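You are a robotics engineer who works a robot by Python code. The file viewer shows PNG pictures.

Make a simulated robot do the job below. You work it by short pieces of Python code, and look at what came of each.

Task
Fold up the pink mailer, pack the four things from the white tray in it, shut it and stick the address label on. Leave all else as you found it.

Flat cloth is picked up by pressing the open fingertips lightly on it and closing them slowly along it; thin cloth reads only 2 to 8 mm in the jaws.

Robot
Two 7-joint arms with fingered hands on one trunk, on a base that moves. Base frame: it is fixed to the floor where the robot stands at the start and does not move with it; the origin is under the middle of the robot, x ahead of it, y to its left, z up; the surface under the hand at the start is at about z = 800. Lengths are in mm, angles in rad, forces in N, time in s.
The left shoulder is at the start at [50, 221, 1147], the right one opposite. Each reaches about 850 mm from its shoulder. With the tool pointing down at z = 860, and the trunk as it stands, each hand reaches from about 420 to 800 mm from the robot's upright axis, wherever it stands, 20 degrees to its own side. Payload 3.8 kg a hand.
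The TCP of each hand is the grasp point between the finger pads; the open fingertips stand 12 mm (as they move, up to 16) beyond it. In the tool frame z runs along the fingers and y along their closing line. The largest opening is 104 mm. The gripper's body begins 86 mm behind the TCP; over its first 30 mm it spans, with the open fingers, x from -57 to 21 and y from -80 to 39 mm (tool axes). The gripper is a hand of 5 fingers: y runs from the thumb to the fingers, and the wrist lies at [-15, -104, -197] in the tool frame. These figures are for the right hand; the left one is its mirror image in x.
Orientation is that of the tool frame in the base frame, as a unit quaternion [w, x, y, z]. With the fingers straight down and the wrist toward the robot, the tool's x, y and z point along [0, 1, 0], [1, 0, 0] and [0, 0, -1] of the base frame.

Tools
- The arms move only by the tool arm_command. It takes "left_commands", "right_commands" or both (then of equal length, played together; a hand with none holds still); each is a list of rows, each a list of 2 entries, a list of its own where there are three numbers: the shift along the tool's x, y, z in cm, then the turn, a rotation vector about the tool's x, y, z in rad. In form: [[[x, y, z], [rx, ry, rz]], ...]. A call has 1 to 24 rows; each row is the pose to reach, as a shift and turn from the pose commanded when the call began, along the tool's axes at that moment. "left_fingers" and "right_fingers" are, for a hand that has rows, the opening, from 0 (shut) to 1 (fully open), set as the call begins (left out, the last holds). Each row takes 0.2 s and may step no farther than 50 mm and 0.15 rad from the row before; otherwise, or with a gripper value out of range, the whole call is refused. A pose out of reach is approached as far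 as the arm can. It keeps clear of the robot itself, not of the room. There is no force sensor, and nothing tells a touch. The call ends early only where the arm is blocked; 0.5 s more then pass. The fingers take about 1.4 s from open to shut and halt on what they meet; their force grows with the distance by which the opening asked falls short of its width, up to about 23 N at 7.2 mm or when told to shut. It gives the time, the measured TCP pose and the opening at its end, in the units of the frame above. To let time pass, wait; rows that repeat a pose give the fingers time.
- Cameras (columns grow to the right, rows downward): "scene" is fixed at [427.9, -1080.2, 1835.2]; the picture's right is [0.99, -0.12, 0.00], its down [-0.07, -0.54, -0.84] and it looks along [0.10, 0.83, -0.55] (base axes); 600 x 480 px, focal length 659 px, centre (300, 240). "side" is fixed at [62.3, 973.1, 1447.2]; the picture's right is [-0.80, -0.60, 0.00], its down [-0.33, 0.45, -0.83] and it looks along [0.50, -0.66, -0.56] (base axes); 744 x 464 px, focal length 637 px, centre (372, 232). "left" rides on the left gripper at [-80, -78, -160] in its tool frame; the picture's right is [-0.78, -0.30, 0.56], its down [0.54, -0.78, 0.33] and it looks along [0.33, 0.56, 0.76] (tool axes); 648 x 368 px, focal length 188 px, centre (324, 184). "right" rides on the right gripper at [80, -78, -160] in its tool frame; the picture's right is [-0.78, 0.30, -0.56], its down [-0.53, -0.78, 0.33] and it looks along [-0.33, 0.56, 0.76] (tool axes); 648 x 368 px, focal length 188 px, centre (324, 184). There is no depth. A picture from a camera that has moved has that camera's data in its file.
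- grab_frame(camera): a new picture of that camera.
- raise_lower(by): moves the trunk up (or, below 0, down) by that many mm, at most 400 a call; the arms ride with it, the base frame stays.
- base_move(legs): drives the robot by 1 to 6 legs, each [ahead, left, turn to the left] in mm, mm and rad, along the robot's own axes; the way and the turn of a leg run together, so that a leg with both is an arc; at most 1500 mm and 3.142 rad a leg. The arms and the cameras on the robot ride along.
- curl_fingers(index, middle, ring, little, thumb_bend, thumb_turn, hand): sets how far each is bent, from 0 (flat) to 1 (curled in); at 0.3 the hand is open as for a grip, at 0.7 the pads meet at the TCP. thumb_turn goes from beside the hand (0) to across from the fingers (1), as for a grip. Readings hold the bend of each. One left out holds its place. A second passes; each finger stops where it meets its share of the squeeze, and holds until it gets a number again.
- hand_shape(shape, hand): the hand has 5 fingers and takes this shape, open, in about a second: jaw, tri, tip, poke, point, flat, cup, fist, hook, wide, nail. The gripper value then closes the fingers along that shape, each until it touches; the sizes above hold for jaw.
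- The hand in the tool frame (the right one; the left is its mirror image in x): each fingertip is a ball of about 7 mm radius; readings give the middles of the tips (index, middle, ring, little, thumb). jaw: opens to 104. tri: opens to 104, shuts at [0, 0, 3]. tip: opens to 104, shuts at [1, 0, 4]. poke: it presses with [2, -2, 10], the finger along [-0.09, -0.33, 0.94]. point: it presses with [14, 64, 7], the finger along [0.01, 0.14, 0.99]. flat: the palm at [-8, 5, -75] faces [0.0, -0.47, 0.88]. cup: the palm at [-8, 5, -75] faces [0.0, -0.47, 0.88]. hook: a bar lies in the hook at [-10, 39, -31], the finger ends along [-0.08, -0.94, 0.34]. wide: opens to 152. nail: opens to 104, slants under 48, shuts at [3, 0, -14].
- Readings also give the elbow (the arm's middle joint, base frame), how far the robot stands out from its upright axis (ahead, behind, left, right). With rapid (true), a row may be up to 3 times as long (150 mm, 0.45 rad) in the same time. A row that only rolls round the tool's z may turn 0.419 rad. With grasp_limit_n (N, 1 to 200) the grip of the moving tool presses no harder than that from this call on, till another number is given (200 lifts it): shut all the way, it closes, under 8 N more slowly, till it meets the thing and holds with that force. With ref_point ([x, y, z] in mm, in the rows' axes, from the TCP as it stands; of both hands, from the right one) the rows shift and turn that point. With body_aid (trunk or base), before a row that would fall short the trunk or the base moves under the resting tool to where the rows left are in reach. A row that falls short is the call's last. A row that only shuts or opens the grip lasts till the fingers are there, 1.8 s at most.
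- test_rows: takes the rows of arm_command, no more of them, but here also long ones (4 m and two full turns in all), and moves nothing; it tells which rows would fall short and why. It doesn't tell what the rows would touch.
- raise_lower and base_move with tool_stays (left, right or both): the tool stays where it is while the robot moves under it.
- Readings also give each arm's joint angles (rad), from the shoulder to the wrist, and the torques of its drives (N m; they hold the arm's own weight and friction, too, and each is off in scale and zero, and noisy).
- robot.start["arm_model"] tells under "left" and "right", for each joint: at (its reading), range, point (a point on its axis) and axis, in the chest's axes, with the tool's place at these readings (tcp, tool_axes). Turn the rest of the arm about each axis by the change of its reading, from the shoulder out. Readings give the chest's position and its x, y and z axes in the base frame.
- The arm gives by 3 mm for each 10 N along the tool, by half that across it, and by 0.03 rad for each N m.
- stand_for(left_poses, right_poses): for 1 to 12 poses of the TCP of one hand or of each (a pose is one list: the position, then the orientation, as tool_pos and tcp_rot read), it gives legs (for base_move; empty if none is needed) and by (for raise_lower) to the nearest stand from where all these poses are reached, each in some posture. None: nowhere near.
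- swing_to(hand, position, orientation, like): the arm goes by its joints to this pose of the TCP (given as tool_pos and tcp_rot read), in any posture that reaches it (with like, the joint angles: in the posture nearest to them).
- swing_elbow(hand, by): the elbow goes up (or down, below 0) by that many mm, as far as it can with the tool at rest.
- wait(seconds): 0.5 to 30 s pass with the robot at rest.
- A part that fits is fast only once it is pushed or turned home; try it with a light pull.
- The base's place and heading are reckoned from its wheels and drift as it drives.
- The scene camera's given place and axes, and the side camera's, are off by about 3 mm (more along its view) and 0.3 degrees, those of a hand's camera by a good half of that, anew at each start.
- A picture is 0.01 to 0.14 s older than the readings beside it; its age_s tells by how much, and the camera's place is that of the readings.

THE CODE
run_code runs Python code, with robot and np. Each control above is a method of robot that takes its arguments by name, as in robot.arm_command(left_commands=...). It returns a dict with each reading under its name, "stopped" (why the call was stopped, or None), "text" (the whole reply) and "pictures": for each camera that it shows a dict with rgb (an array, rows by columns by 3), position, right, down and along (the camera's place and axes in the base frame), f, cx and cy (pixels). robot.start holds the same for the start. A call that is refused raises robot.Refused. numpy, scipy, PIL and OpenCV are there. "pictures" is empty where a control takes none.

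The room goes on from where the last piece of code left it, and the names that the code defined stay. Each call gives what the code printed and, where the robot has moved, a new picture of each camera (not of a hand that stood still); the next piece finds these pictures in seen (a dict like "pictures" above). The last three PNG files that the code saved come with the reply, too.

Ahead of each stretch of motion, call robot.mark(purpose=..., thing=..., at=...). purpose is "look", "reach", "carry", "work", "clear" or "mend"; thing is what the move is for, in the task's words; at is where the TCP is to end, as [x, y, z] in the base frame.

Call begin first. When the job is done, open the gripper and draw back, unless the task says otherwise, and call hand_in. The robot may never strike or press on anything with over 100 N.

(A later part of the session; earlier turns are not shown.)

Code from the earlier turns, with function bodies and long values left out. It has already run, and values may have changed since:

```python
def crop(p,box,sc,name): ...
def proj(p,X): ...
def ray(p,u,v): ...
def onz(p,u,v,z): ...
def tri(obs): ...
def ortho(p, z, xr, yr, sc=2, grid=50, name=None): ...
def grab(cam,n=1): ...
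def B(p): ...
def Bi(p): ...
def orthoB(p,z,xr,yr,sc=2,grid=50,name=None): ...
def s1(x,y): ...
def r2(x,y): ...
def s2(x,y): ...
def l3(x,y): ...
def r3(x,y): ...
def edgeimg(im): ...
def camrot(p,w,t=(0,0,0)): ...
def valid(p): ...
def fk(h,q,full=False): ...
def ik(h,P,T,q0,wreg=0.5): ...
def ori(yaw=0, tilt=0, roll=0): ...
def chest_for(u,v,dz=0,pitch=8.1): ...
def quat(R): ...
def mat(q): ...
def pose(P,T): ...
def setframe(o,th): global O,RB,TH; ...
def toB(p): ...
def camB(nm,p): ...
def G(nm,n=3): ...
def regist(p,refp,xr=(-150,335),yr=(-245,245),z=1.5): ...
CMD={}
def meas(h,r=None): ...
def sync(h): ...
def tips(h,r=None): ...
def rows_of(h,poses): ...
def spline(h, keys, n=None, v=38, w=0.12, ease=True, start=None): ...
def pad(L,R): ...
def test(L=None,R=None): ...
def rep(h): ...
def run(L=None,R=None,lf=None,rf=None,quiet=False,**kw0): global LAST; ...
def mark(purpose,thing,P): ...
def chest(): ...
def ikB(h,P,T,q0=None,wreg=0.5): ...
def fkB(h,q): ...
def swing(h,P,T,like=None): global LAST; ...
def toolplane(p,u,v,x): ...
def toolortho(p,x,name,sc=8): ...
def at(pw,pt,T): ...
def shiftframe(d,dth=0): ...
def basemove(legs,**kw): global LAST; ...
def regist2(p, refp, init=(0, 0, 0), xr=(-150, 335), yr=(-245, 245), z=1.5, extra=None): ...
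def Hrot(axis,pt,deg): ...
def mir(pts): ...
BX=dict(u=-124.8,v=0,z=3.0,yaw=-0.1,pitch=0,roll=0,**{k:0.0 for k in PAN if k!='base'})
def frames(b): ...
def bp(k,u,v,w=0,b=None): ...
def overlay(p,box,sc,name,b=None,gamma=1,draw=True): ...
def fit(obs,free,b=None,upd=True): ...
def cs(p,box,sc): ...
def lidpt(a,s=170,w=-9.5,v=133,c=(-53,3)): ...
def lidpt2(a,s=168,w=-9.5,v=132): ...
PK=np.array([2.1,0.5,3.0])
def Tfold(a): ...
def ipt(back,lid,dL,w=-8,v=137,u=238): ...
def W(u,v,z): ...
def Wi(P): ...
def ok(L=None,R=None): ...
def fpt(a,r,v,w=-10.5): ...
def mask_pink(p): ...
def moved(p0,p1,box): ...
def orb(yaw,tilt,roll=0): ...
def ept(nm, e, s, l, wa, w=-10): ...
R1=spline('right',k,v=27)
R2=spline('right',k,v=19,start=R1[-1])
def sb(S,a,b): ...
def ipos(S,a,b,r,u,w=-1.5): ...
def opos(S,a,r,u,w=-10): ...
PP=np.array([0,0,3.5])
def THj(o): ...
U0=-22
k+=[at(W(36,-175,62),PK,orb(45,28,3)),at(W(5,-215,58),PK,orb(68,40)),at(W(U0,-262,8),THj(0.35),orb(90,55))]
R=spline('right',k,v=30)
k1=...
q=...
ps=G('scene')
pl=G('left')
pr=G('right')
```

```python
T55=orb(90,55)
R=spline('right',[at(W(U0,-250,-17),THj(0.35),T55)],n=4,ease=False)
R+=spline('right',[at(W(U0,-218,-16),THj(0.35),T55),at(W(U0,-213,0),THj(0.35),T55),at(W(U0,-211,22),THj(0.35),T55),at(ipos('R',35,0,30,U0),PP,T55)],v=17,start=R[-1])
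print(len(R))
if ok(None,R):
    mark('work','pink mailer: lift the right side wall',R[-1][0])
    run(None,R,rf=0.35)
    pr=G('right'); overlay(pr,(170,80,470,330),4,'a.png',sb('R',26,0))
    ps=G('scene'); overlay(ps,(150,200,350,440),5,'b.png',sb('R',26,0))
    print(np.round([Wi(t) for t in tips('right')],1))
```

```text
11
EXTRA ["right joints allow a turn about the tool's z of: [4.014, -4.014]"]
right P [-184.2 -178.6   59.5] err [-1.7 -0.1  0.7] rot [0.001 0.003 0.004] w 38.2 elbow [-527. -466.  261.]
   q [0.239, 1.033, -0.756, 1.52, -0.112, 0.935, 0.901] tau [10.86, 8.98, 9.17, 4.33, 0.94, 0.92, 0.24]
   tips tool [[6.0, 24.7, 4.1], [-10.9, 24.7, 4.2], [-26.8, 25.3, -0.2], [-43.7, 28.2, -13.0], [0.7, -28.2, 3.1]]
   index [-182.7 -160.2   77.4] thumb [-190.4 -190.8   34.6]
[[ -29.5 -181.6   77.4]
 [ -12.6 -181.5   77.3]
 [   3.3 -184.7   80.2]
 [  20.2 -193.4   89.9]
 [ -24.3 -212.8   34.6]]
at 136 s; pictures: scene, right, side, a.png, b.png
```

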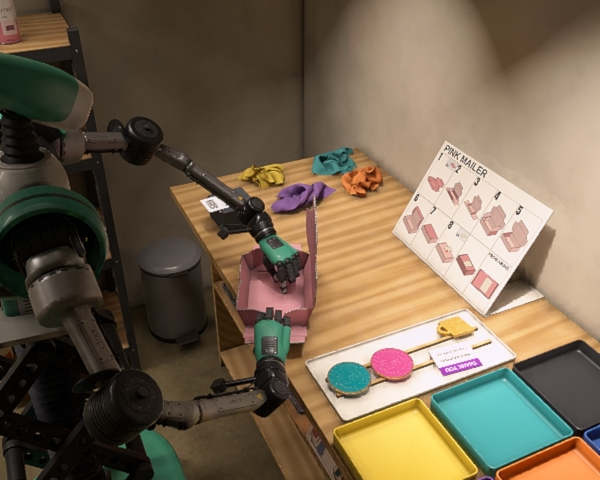

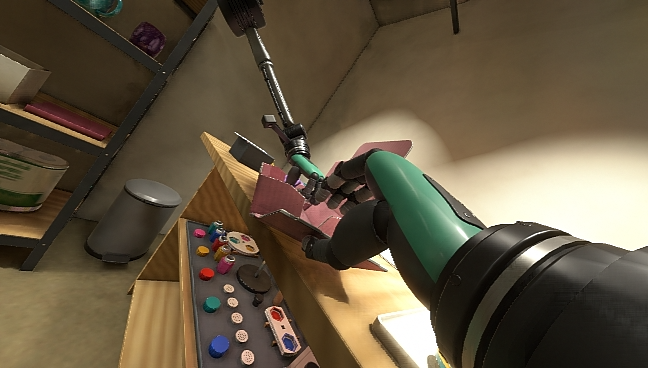

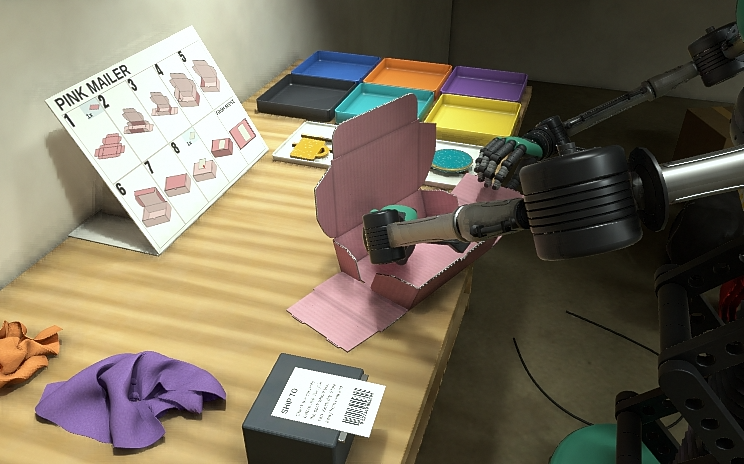

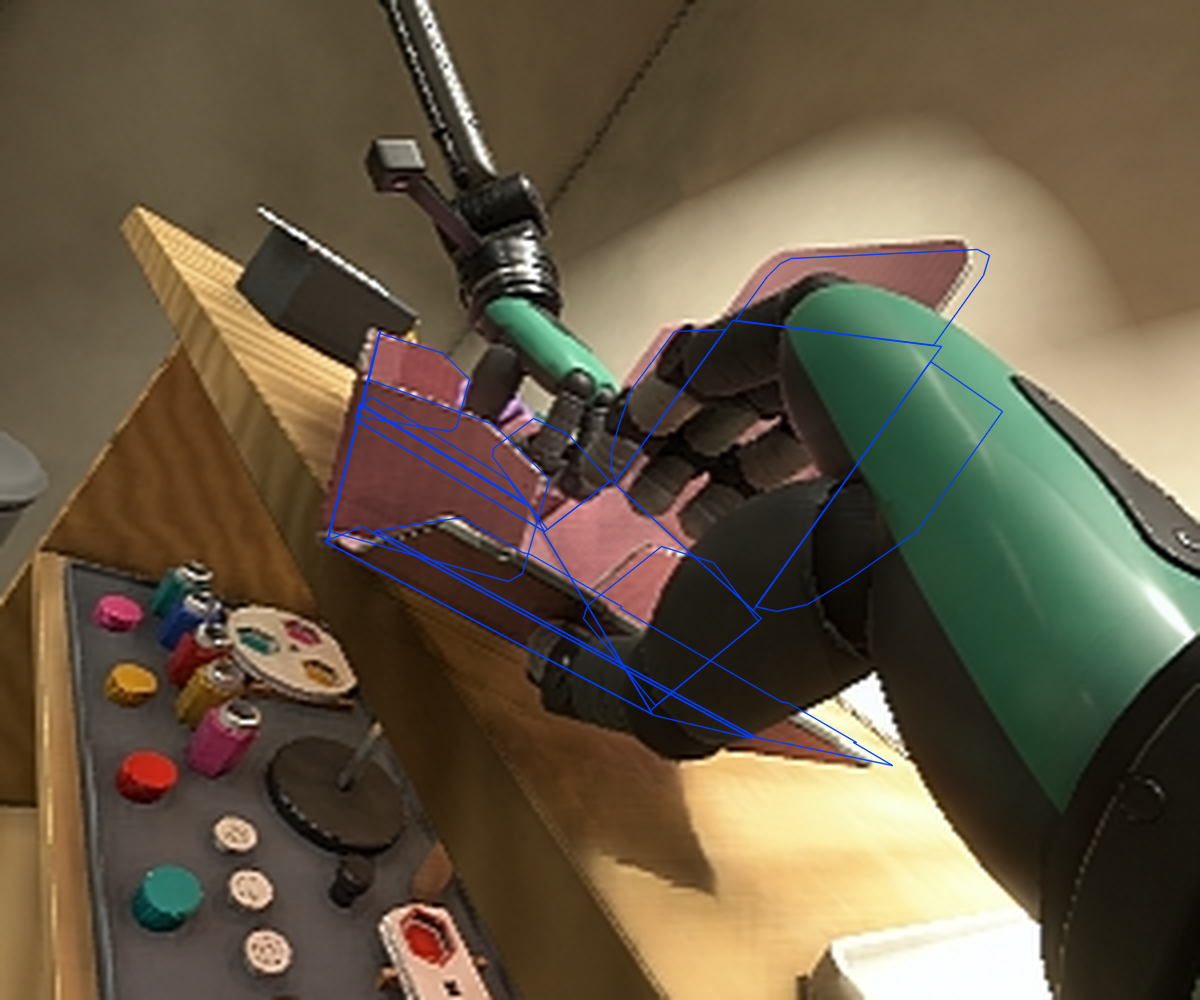

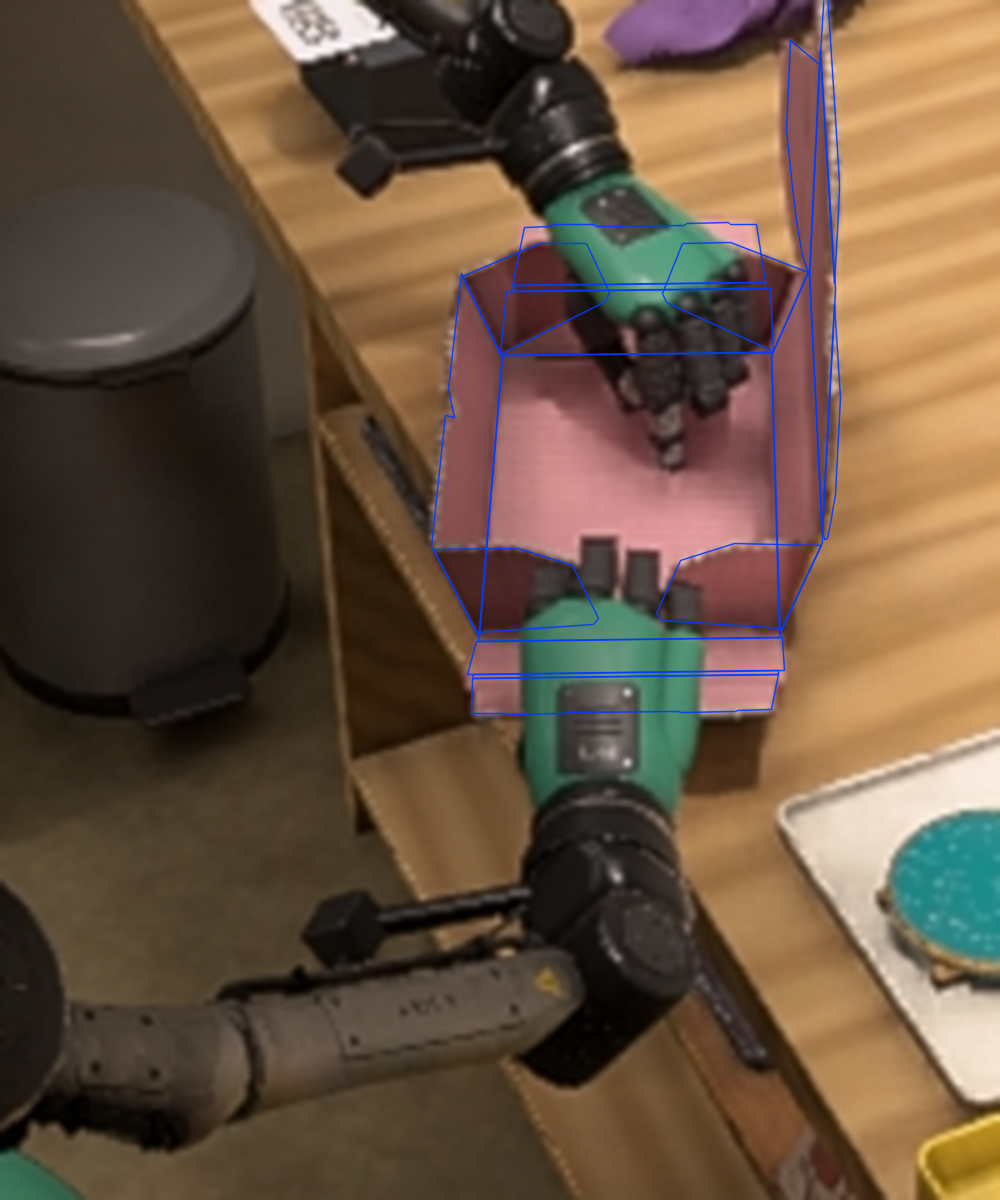

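```python
k=[at(ipos('R',a,b,30,U0),PP,orb(90,t)) for a,b,t in [(30,25,33),(22,50,12),(12,76,-6),(4,98,-22)]]
R=[CMD['right']]*3+spline('right',k,v=14,w=0.125)
print(len(R))
if ok(None,R):
    mark('work','pink mailer: crease the right inner wall',R[-1][0])
    run(None,R,rf=0.0)
    b=sb('R',4,98)
    pr=G('right'); overlay(pr,(100,40,460,368),3.2,'a.png',b)
    ps=G('scene'); overlay(ps,(150,200,350,440),5,'b.png',b)
    pl=G('left'); overlay(pl,(280,0,500,180),5,'c.png',b)
    print(np.round([Wi(t) for t in tips('right')],1))
```

```text
16
EXTRA ["right joints allow a turn about the tool's z of: [0.0, -5.934]"]
right P [-171.8 -153.5   48.1] err [0.7 2.2 3.2] rot [ 0.004 -0.009  0.002] w 0.8 elbow [-378. -427.  340.]
   q [1.243, 0.862, -1.52, 1.777, -1.819, 1.115, 2.902] tau [14.76, 4.55, 7.87, 0.61, -0.38, 1.07, 0.22]
   tips tool [[7.8, -0.9, 1.7], [-9.8, 0.5, 3.3], [-27.8, -1.0, -0.4], [-42.1, 1.2, -11.8], [2.0, -13.7, 1.7]]
   index [-179.5 -151.8   46.8] thumb [-179.  -165.    51.5]
[[ -30.  -172.6   46.8]
 [ -12.4 -171.9   44.9]
 [   5.5 -171.9   49. ]
 [  19.8 -165.6   58.9]
 [ -24.2 -184.5   51.5]]
at 141 s; pictures: scene, right, side, a.png, b.png, c.png
```

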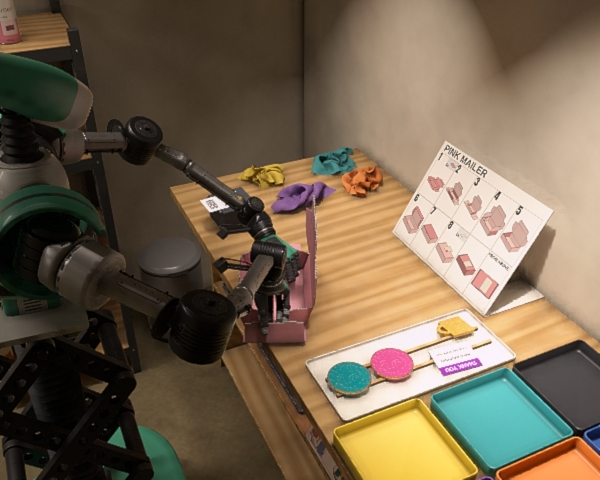

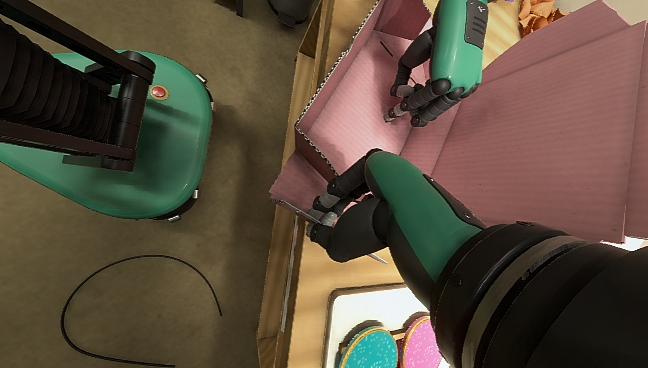

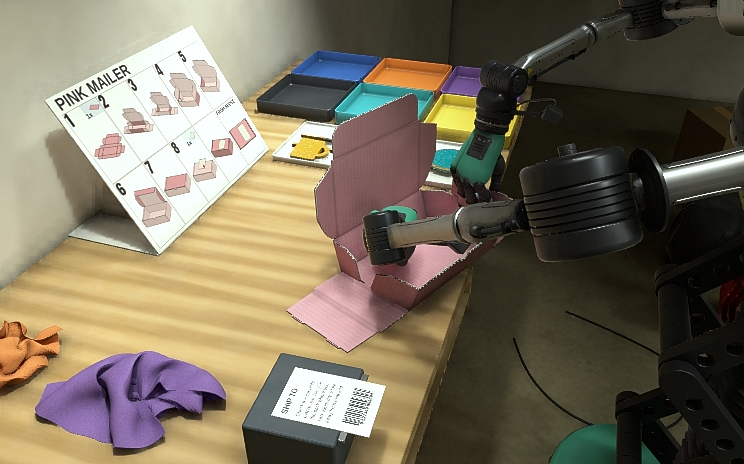

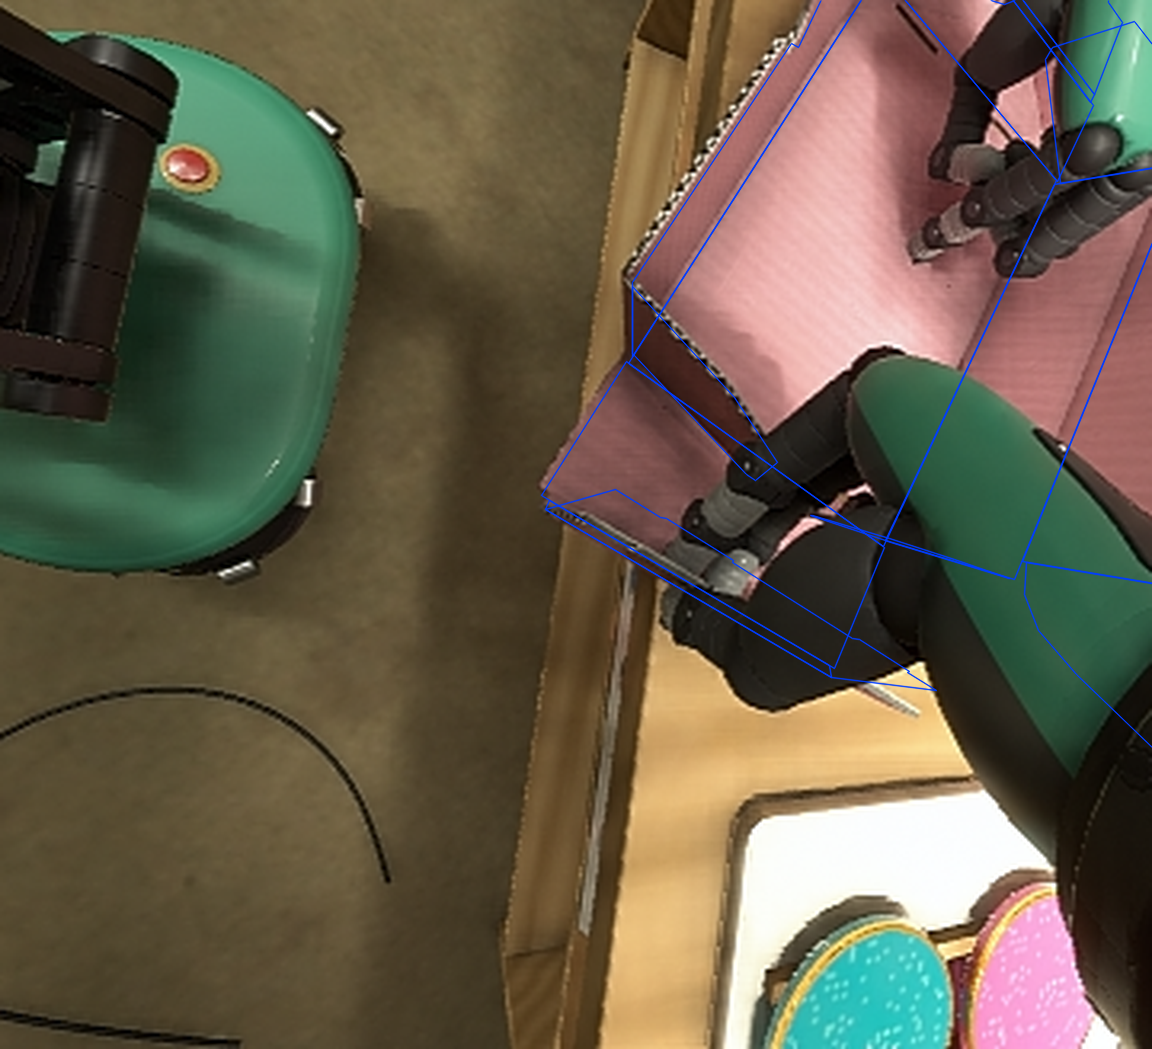

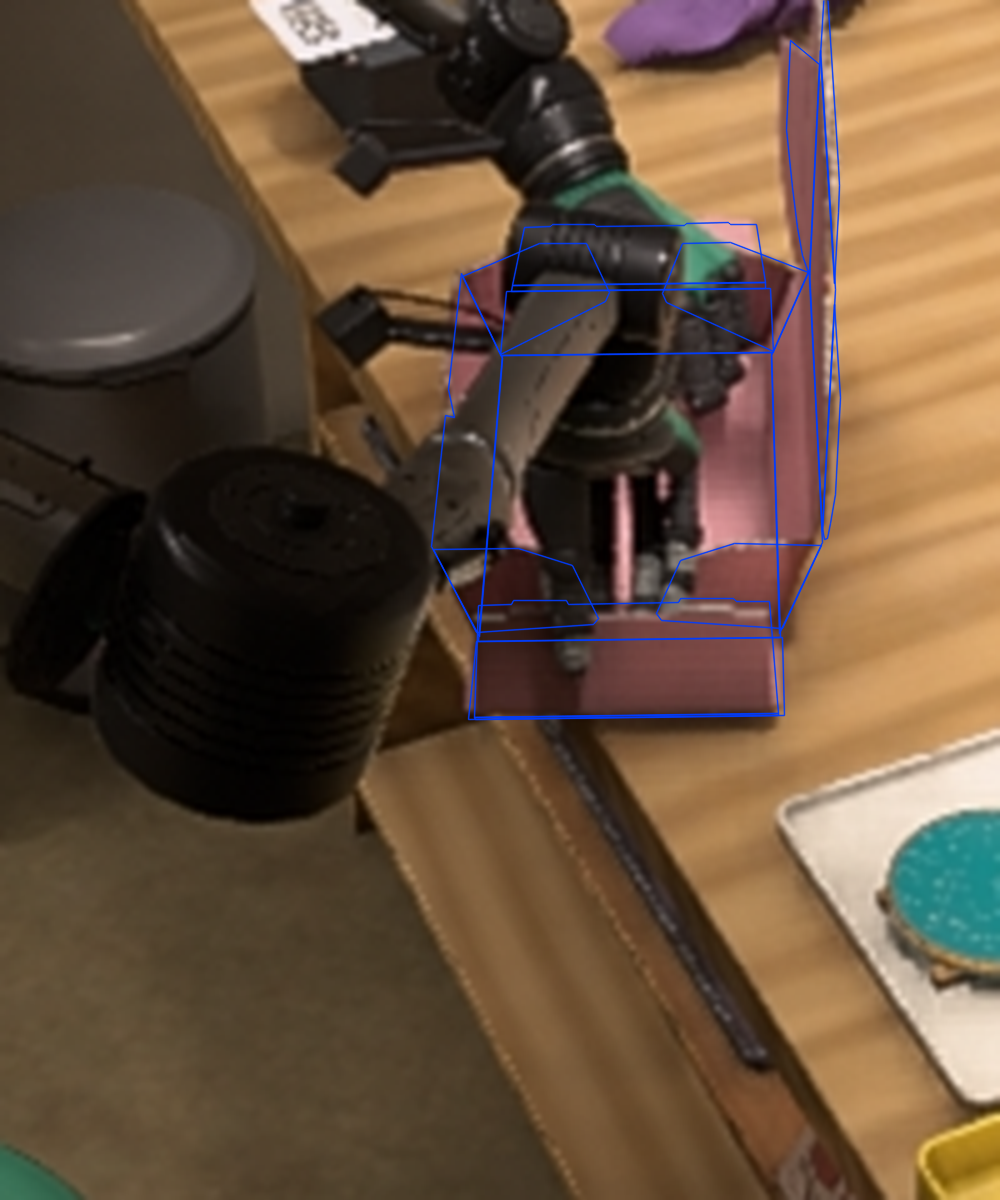

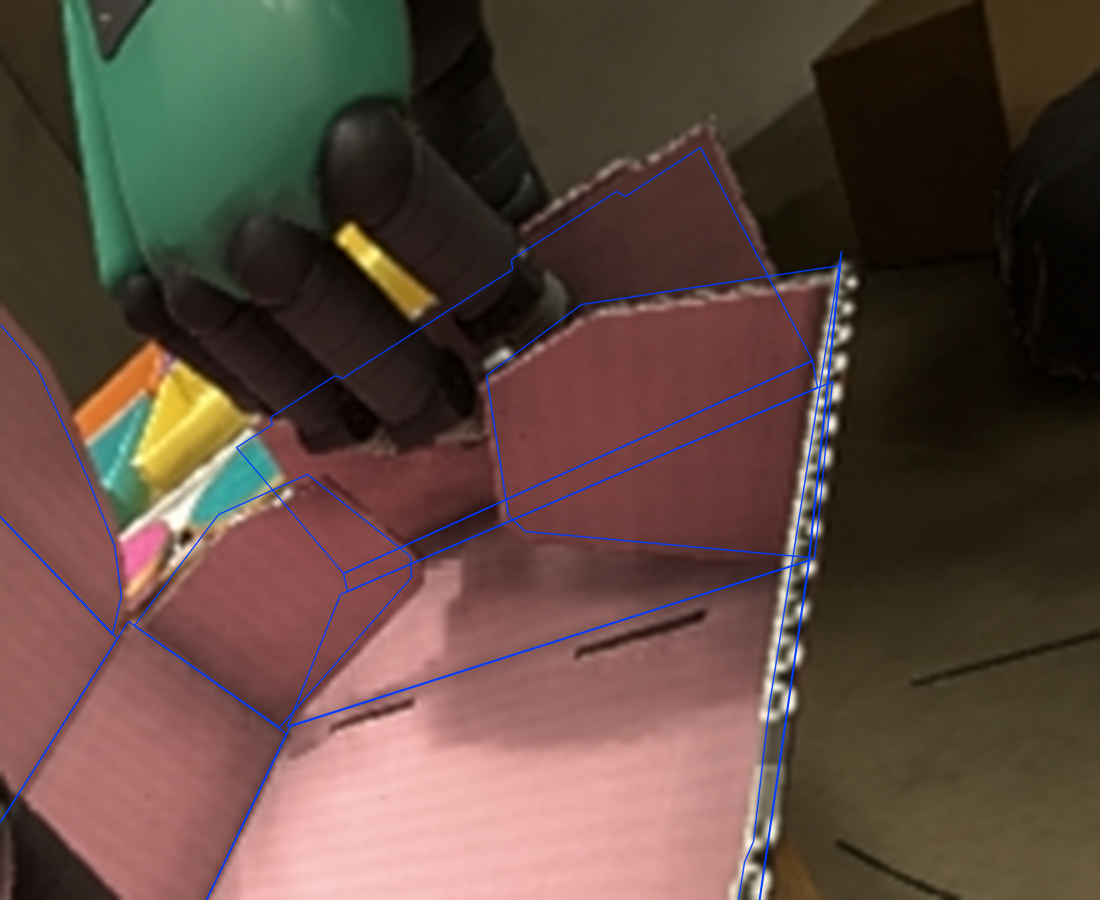

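```python
k=[at(W(U0,-163,44),PP,orb(90,-17)),at(W(U0,-156,42),PP,orb(90,-13))]
R=spline('right',k,n=4,v=8,ease=False); R+=[R[-1]]*2
if ok(None,R):
    run(None,R)
    b=sb('R',4,110)
    pr=G('right'); overlay(pr,(100,40,460,368),3.2,'a.png',b)
    ps=G('scene'); overlay(ps,(150,200,350,440),5,'b.png',b)
    pl=G('left'); overlay(pl,(280,0,500,180),5,'c.png',b)
    print(np.round([Wi(t) for t in tips('right')],1))
```

```text
EXTRA ["right joints allow a turn about the tool's z of: [0.0, -5.934]"]
right P [-166.3 -140.9   45.9] err [-1.1 -1.9  0.5] rot [-0.005  0.003  0.004] w 1.1 elbow [-396. -433.  333.]
   q [1.192, 0.904, -1.482, 1.794, -1.782, 0.977, 2.845] tau [14.97, 0.42, 10.66, 2.61, 0.46, -0.99, 0.29]
   tips tool [[5.5, -1.4, 2.4], [-10.0, -0.7, 2.4], [-28.5, 0.2, 0.4], [-43.3, 1.6, -12.3], [0.3, -12.5, 2.8]]
   index [-172.1 -140.5   43.9] thumb [-171.6 -152.5   46.1]
[[ -27.7 -159.3   43.9]
 [ -12.2 -158.6   43.7]
 [   6.3 -157.1   45.4]
 [  21.  -152.8   57.5]
 [ -22.5 -170.2   46.1]]
at 143 s; pictures: scene, right, side, a.png, b.png, c.png
```

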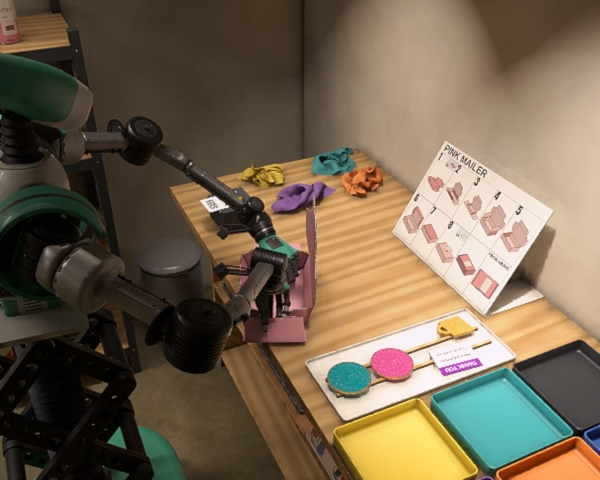

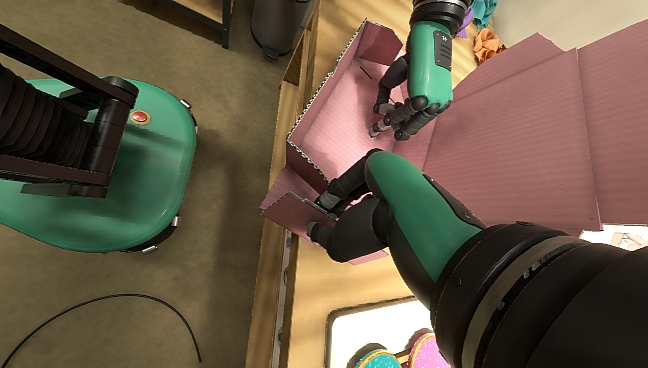

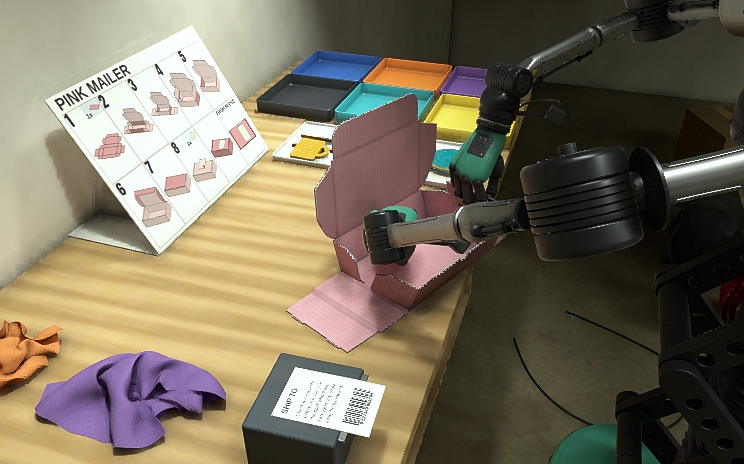

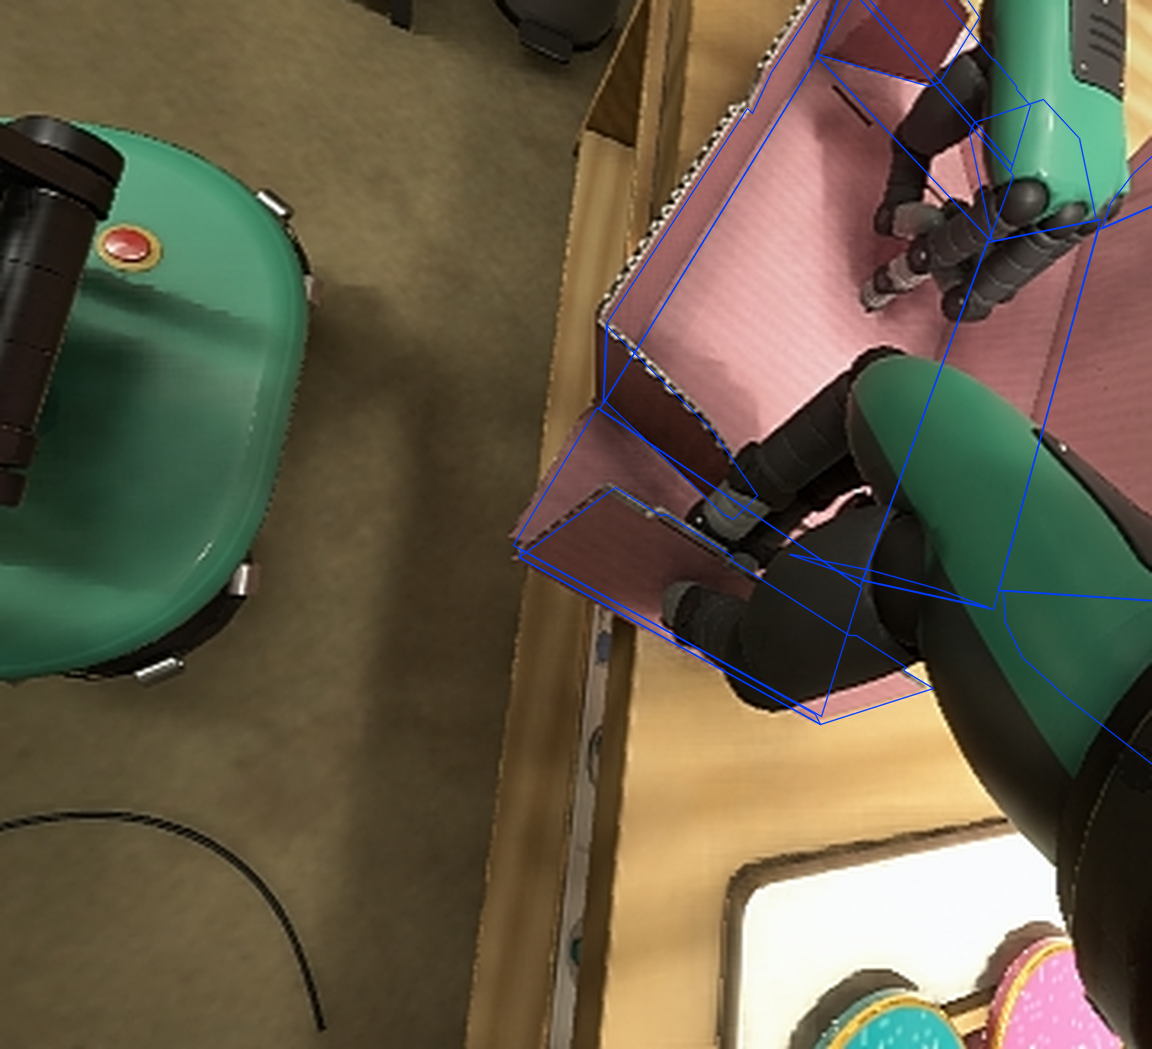

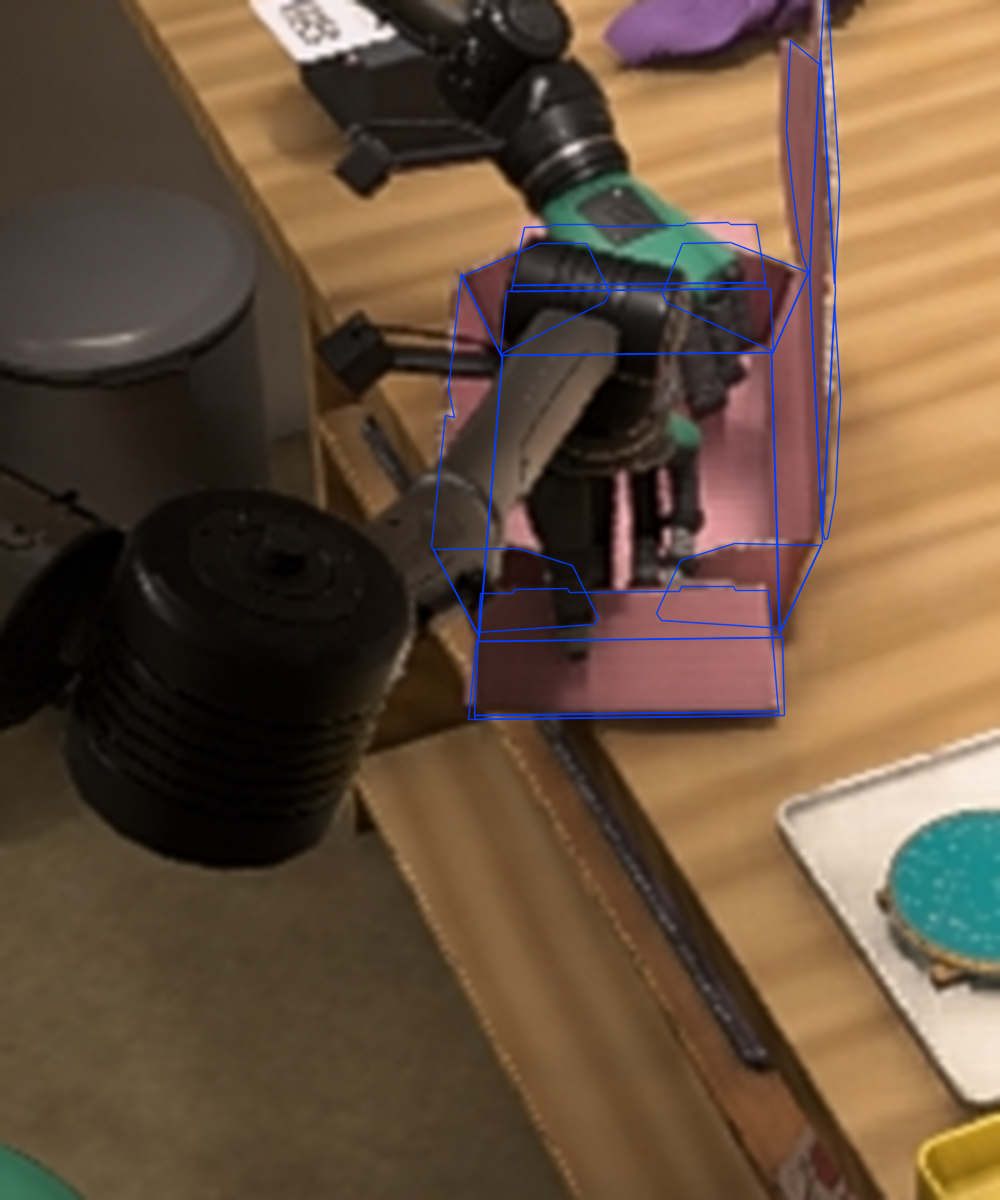

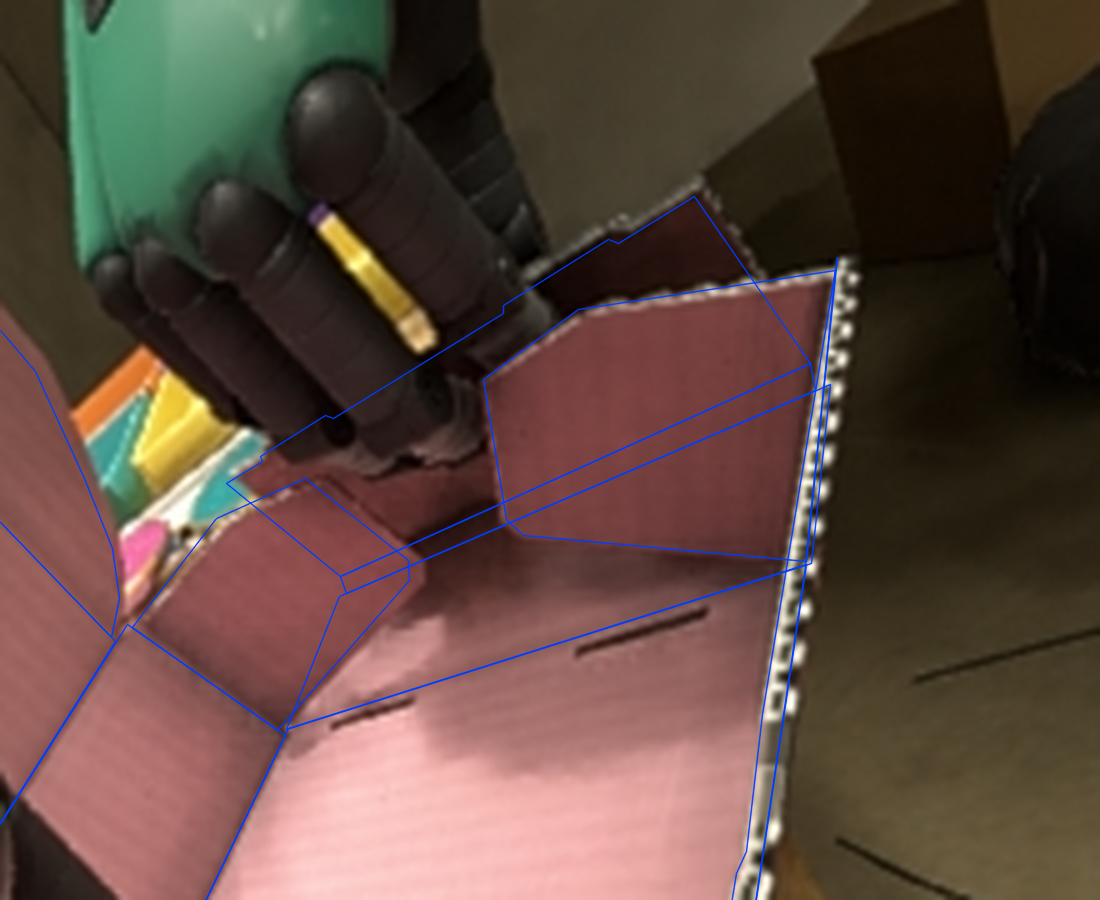

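```python
k=[at(W(U0,-153,66),PP,orb(90,-13)),at(W(U0,-140,87),PP,orb(90,-13))]
R1=spline('right',k,n=4,v=15)
TH9=THj(0.9)
P,T=R1[-1]
k2=[(W(U0,-136,90),orb(90,-4)),at(W(U0,-192,58),TH9,orb(90,18)),at(W(U0,-188,26),TH9,orb(90,38)),at(W(U0,-170,15),TH9,orb(90,49))]
R2=spline('right',k2,v=20,w=0.125,start=R1[-1])
U1=-18
k3=[at(opos('R',a,46,u),TH9,orb(90,50)) for a,u in [(30,-22),(45,-21),(60,-20),(75,-19),(90,U1)]]
R3=spline('right',k3,v=11,start=R2[-1])
print(len(R1),len(R2),len(R3))
for P,T in R2+R3: print(np.round(Wi(P+T@TH9)),np.round(Wi(P+T@[-11,54,4])))
if ok(None,R1+R2+R3):
    mark('work','pink mailer: raise the right side wall',R3[-1][0])
    run(None,R1,quiet=True)
    run(None,R2,rf=0.9)
    b=sb('R',27,60)
    pr=G('right'); overlay(pr,(170,80,470,330),4,'a.png',b)
    ps=G('scene'); overlay(ps,(150,200,350,440),5,'b.png',b)
    pl=G('left'); overlay(pl,(280,0,500,180),5,'c.png',b)
    print(np.round([Wi(t) for t in tips('right')],1))
```

```text
4 11 7
[ -22. -192.   97.] [-11. -85.  77.]
[ -22. -191.   90.] [-11. -82.  83.]
[ -22. -191.   82.] [-11. -83.  87.]
[ -22. -192.   72.] [-11. -84.  89.]
[ -22. -192.   62.] [-11. -87.  90.]
[ -22. -192.   51.] [-11. -91.  91.]
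[ -22. -191.   40.] [-11. -95.  91.]
[ -22. -190.   30.] [ -11. -100.   91.]
[ -22. -185.   22.] [ -11. -102.   93.]
[ -22. -175.   17.] [ -11. -100.   95.]
[ -22. -170.   15.] [-11. -98.  96.]
[ -22. -164.   16.] [-11. -93.  98.]
[ -22. -158.   23.] [-11. -87. 105.]
[ -21. -153.   32.] [-10. -82. 115.]
[ -20. -146.   39.] [ -9. -75. 122.]
[ -19. -138.   45.] [ -8. -67. 128.]
[ -18. -130.   48.] [ -7. -59. 131.]
[ -18. -126.   49.] [ -7. -55. 132.]
EXTRA ["right joints allow a turn about the tool's z of: [0.0, -5.934]"]
EXTRA ["right joints allow a turn about the tool's z of: [3.84, -4.189]"]
right P [-159.8 -122.5   59.8] err [-2.2 -0.8  1.5] rot [-0.002  0.001 -0.   ] w 95.1 elbow [-515. -444.  238.]
   q [0.286, 0.911, -0.712, 1.593, -0.419, 0.73, 1.145] tau [11.48, 6.27, 8.3, 4.81, 0.69, 0.41, 0.24]
   tips tool [[6.4, 53.9, 4.3], [-11.3, 53.8, 4.0], [-27.1, 54.1, 0.4], [-43.5, 53.4, -17.4], [0.0, -56.1, 2.8]]
   index [-150.1  -84.5   97.6] thumb [-173.8 -154.4   15.7]
[[ -30.1  -99.2   97.6]
 [ -12.4  -99.5   97.7]
 [   3.4 -102.   100.3]
 [  19.8 -115.9  111.5]
 [ -23.7 -172.7   15.7]]
at 147 s; pictures: scene, right, side, a.png, b.png, c.png
```

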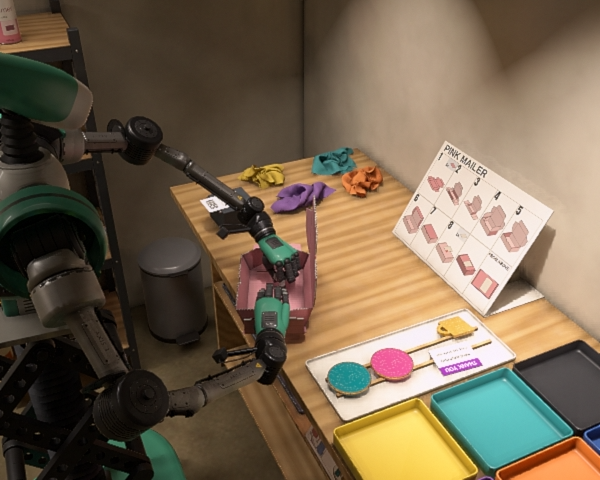

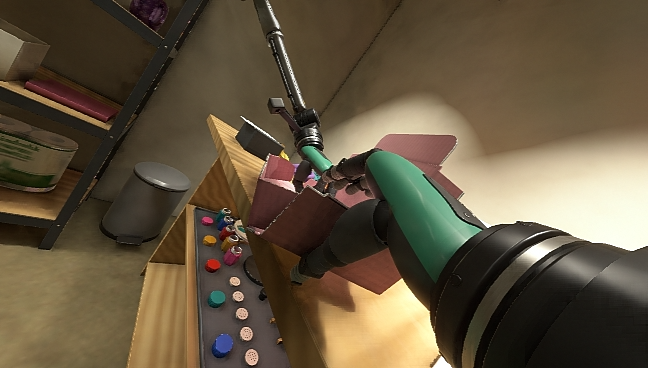

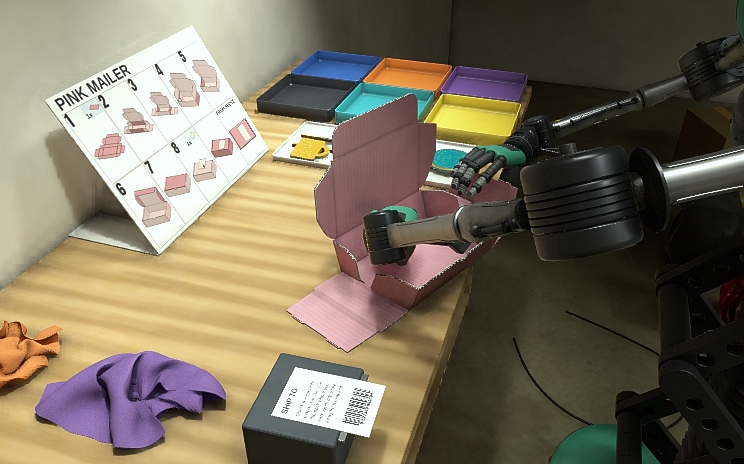

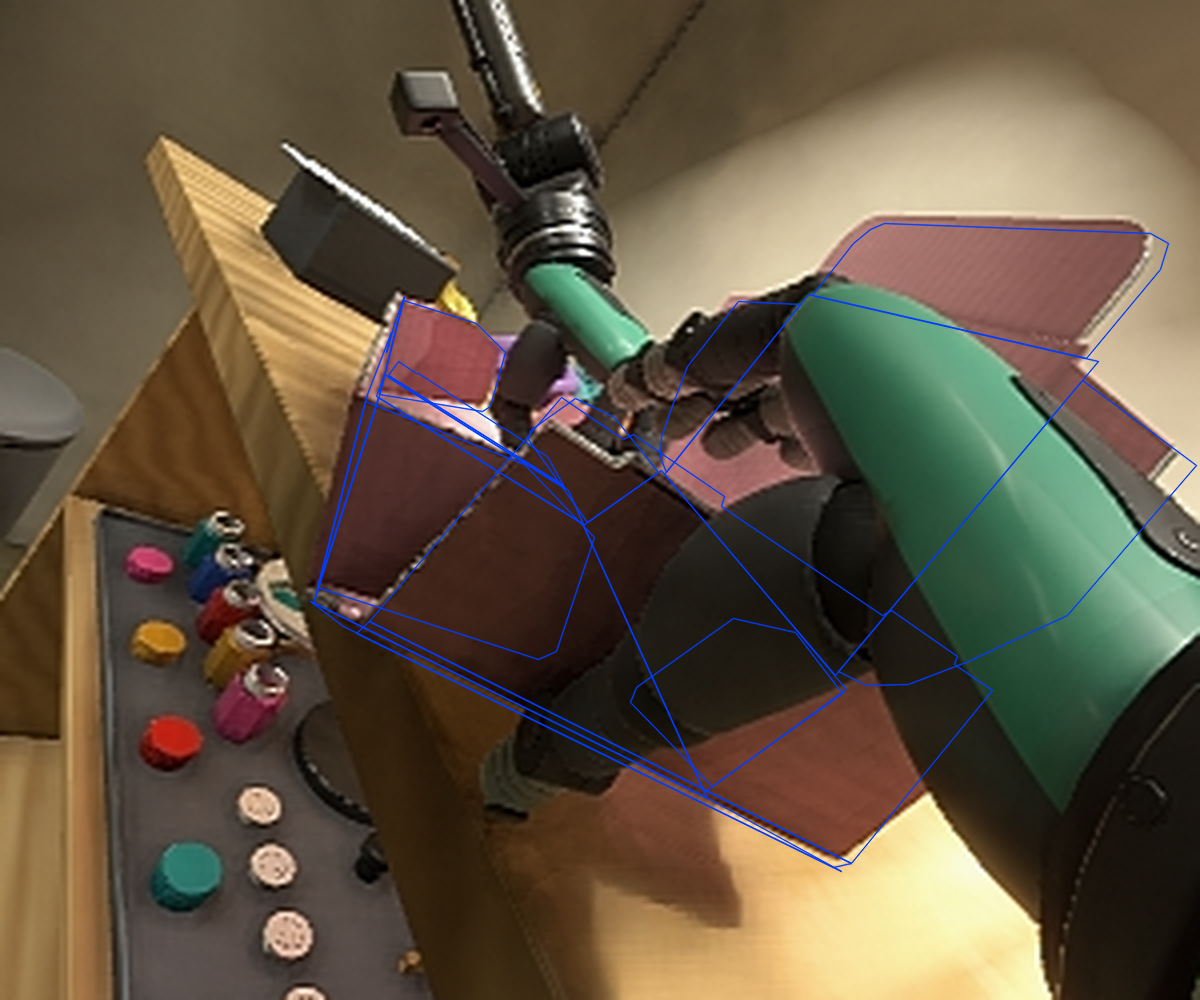

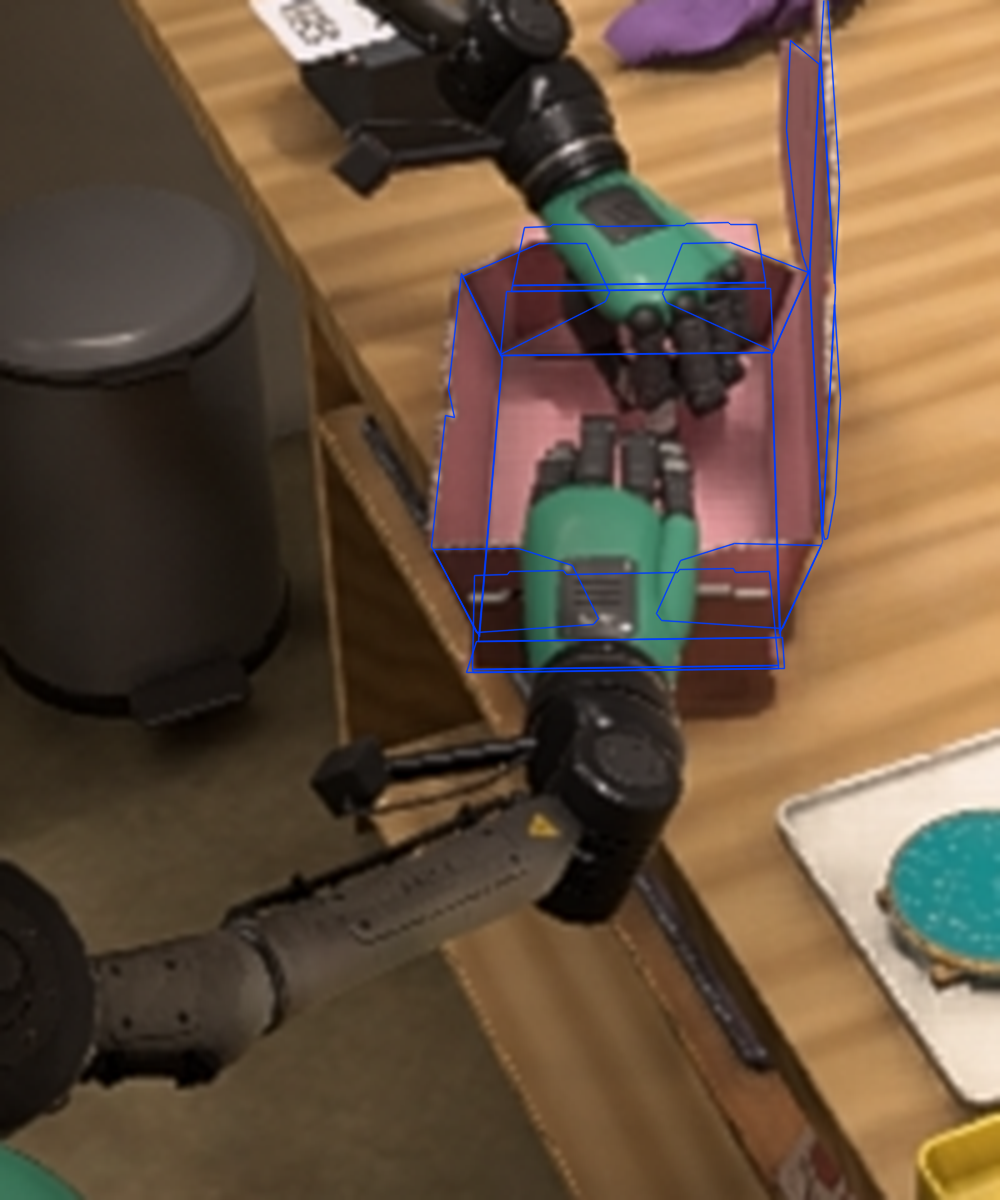

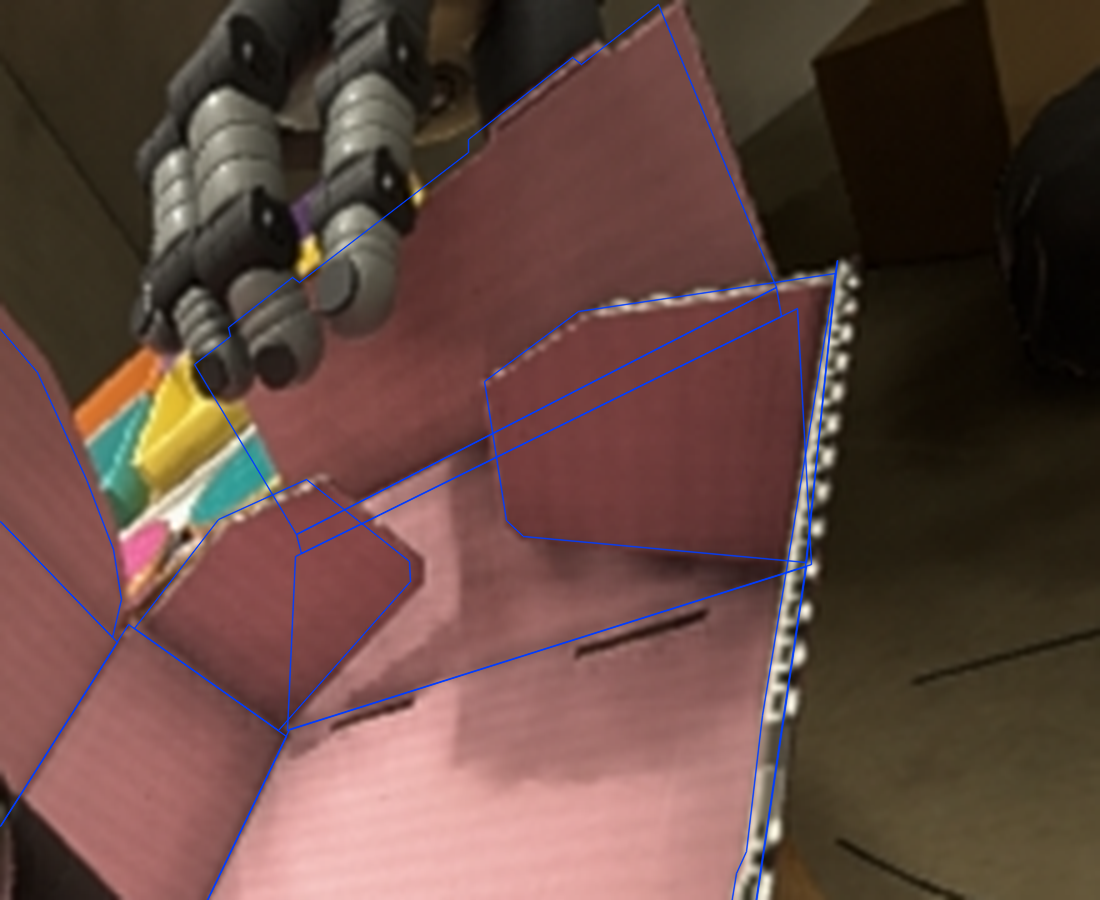

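```python
run(None,R3)
b=sb('R',90,48); b.update(eFR=88,eBR=88)
pr=G('right'); overlay(pr,(170,80,470,330),4,'a.png',b)
ps=G('scene'); overlay(ps,(150,200,350,440),5,'b.png',b)
pl=G('left'); overlay(pl,(280,0,500,180),5,'c.png',b)
pd=G('side')
print(np.round([Wi(t) for t in tips('right')],1))
```

```text
EXTRA ["right joints allow a turn about the tool's z of: [3.665, -4.189]"]
right P [-139.4  -85.2   93.8] err [-2.8 -1.5  0.9] rot [-0.005 -0.     0.001] w 95.1 elbow [-494. -435.  238.]
   q [0.398, 0.878, -0.775, 1.646, -0.466, 0.628, 1.248] tau [12.47, 4.87, 9.8, 5.34, 0.88, 0.39, 0.1]
   tips tool [[6.4, 53.9, 4.3], [-11.3, 53.8, 4.0], [-27.1, 54.1, 0.4], [-43.5, 53.4, -17.4], [0.2, -54.3, 2.6]]
   index [-130.   -47.7  132.1] thumb [-152.7 -115.5   50.7]
[[ -26.5  -57.4  132.1]
 [  -8.8  -57.7  132.3]
 [   7.   -60.2  134.9]
 [  23.4  -74.3  145.9]
 [ -20.  -128.6   50.7]]
at 149 s; pictures: scene, right, side, a.png, b.png, c.png
```

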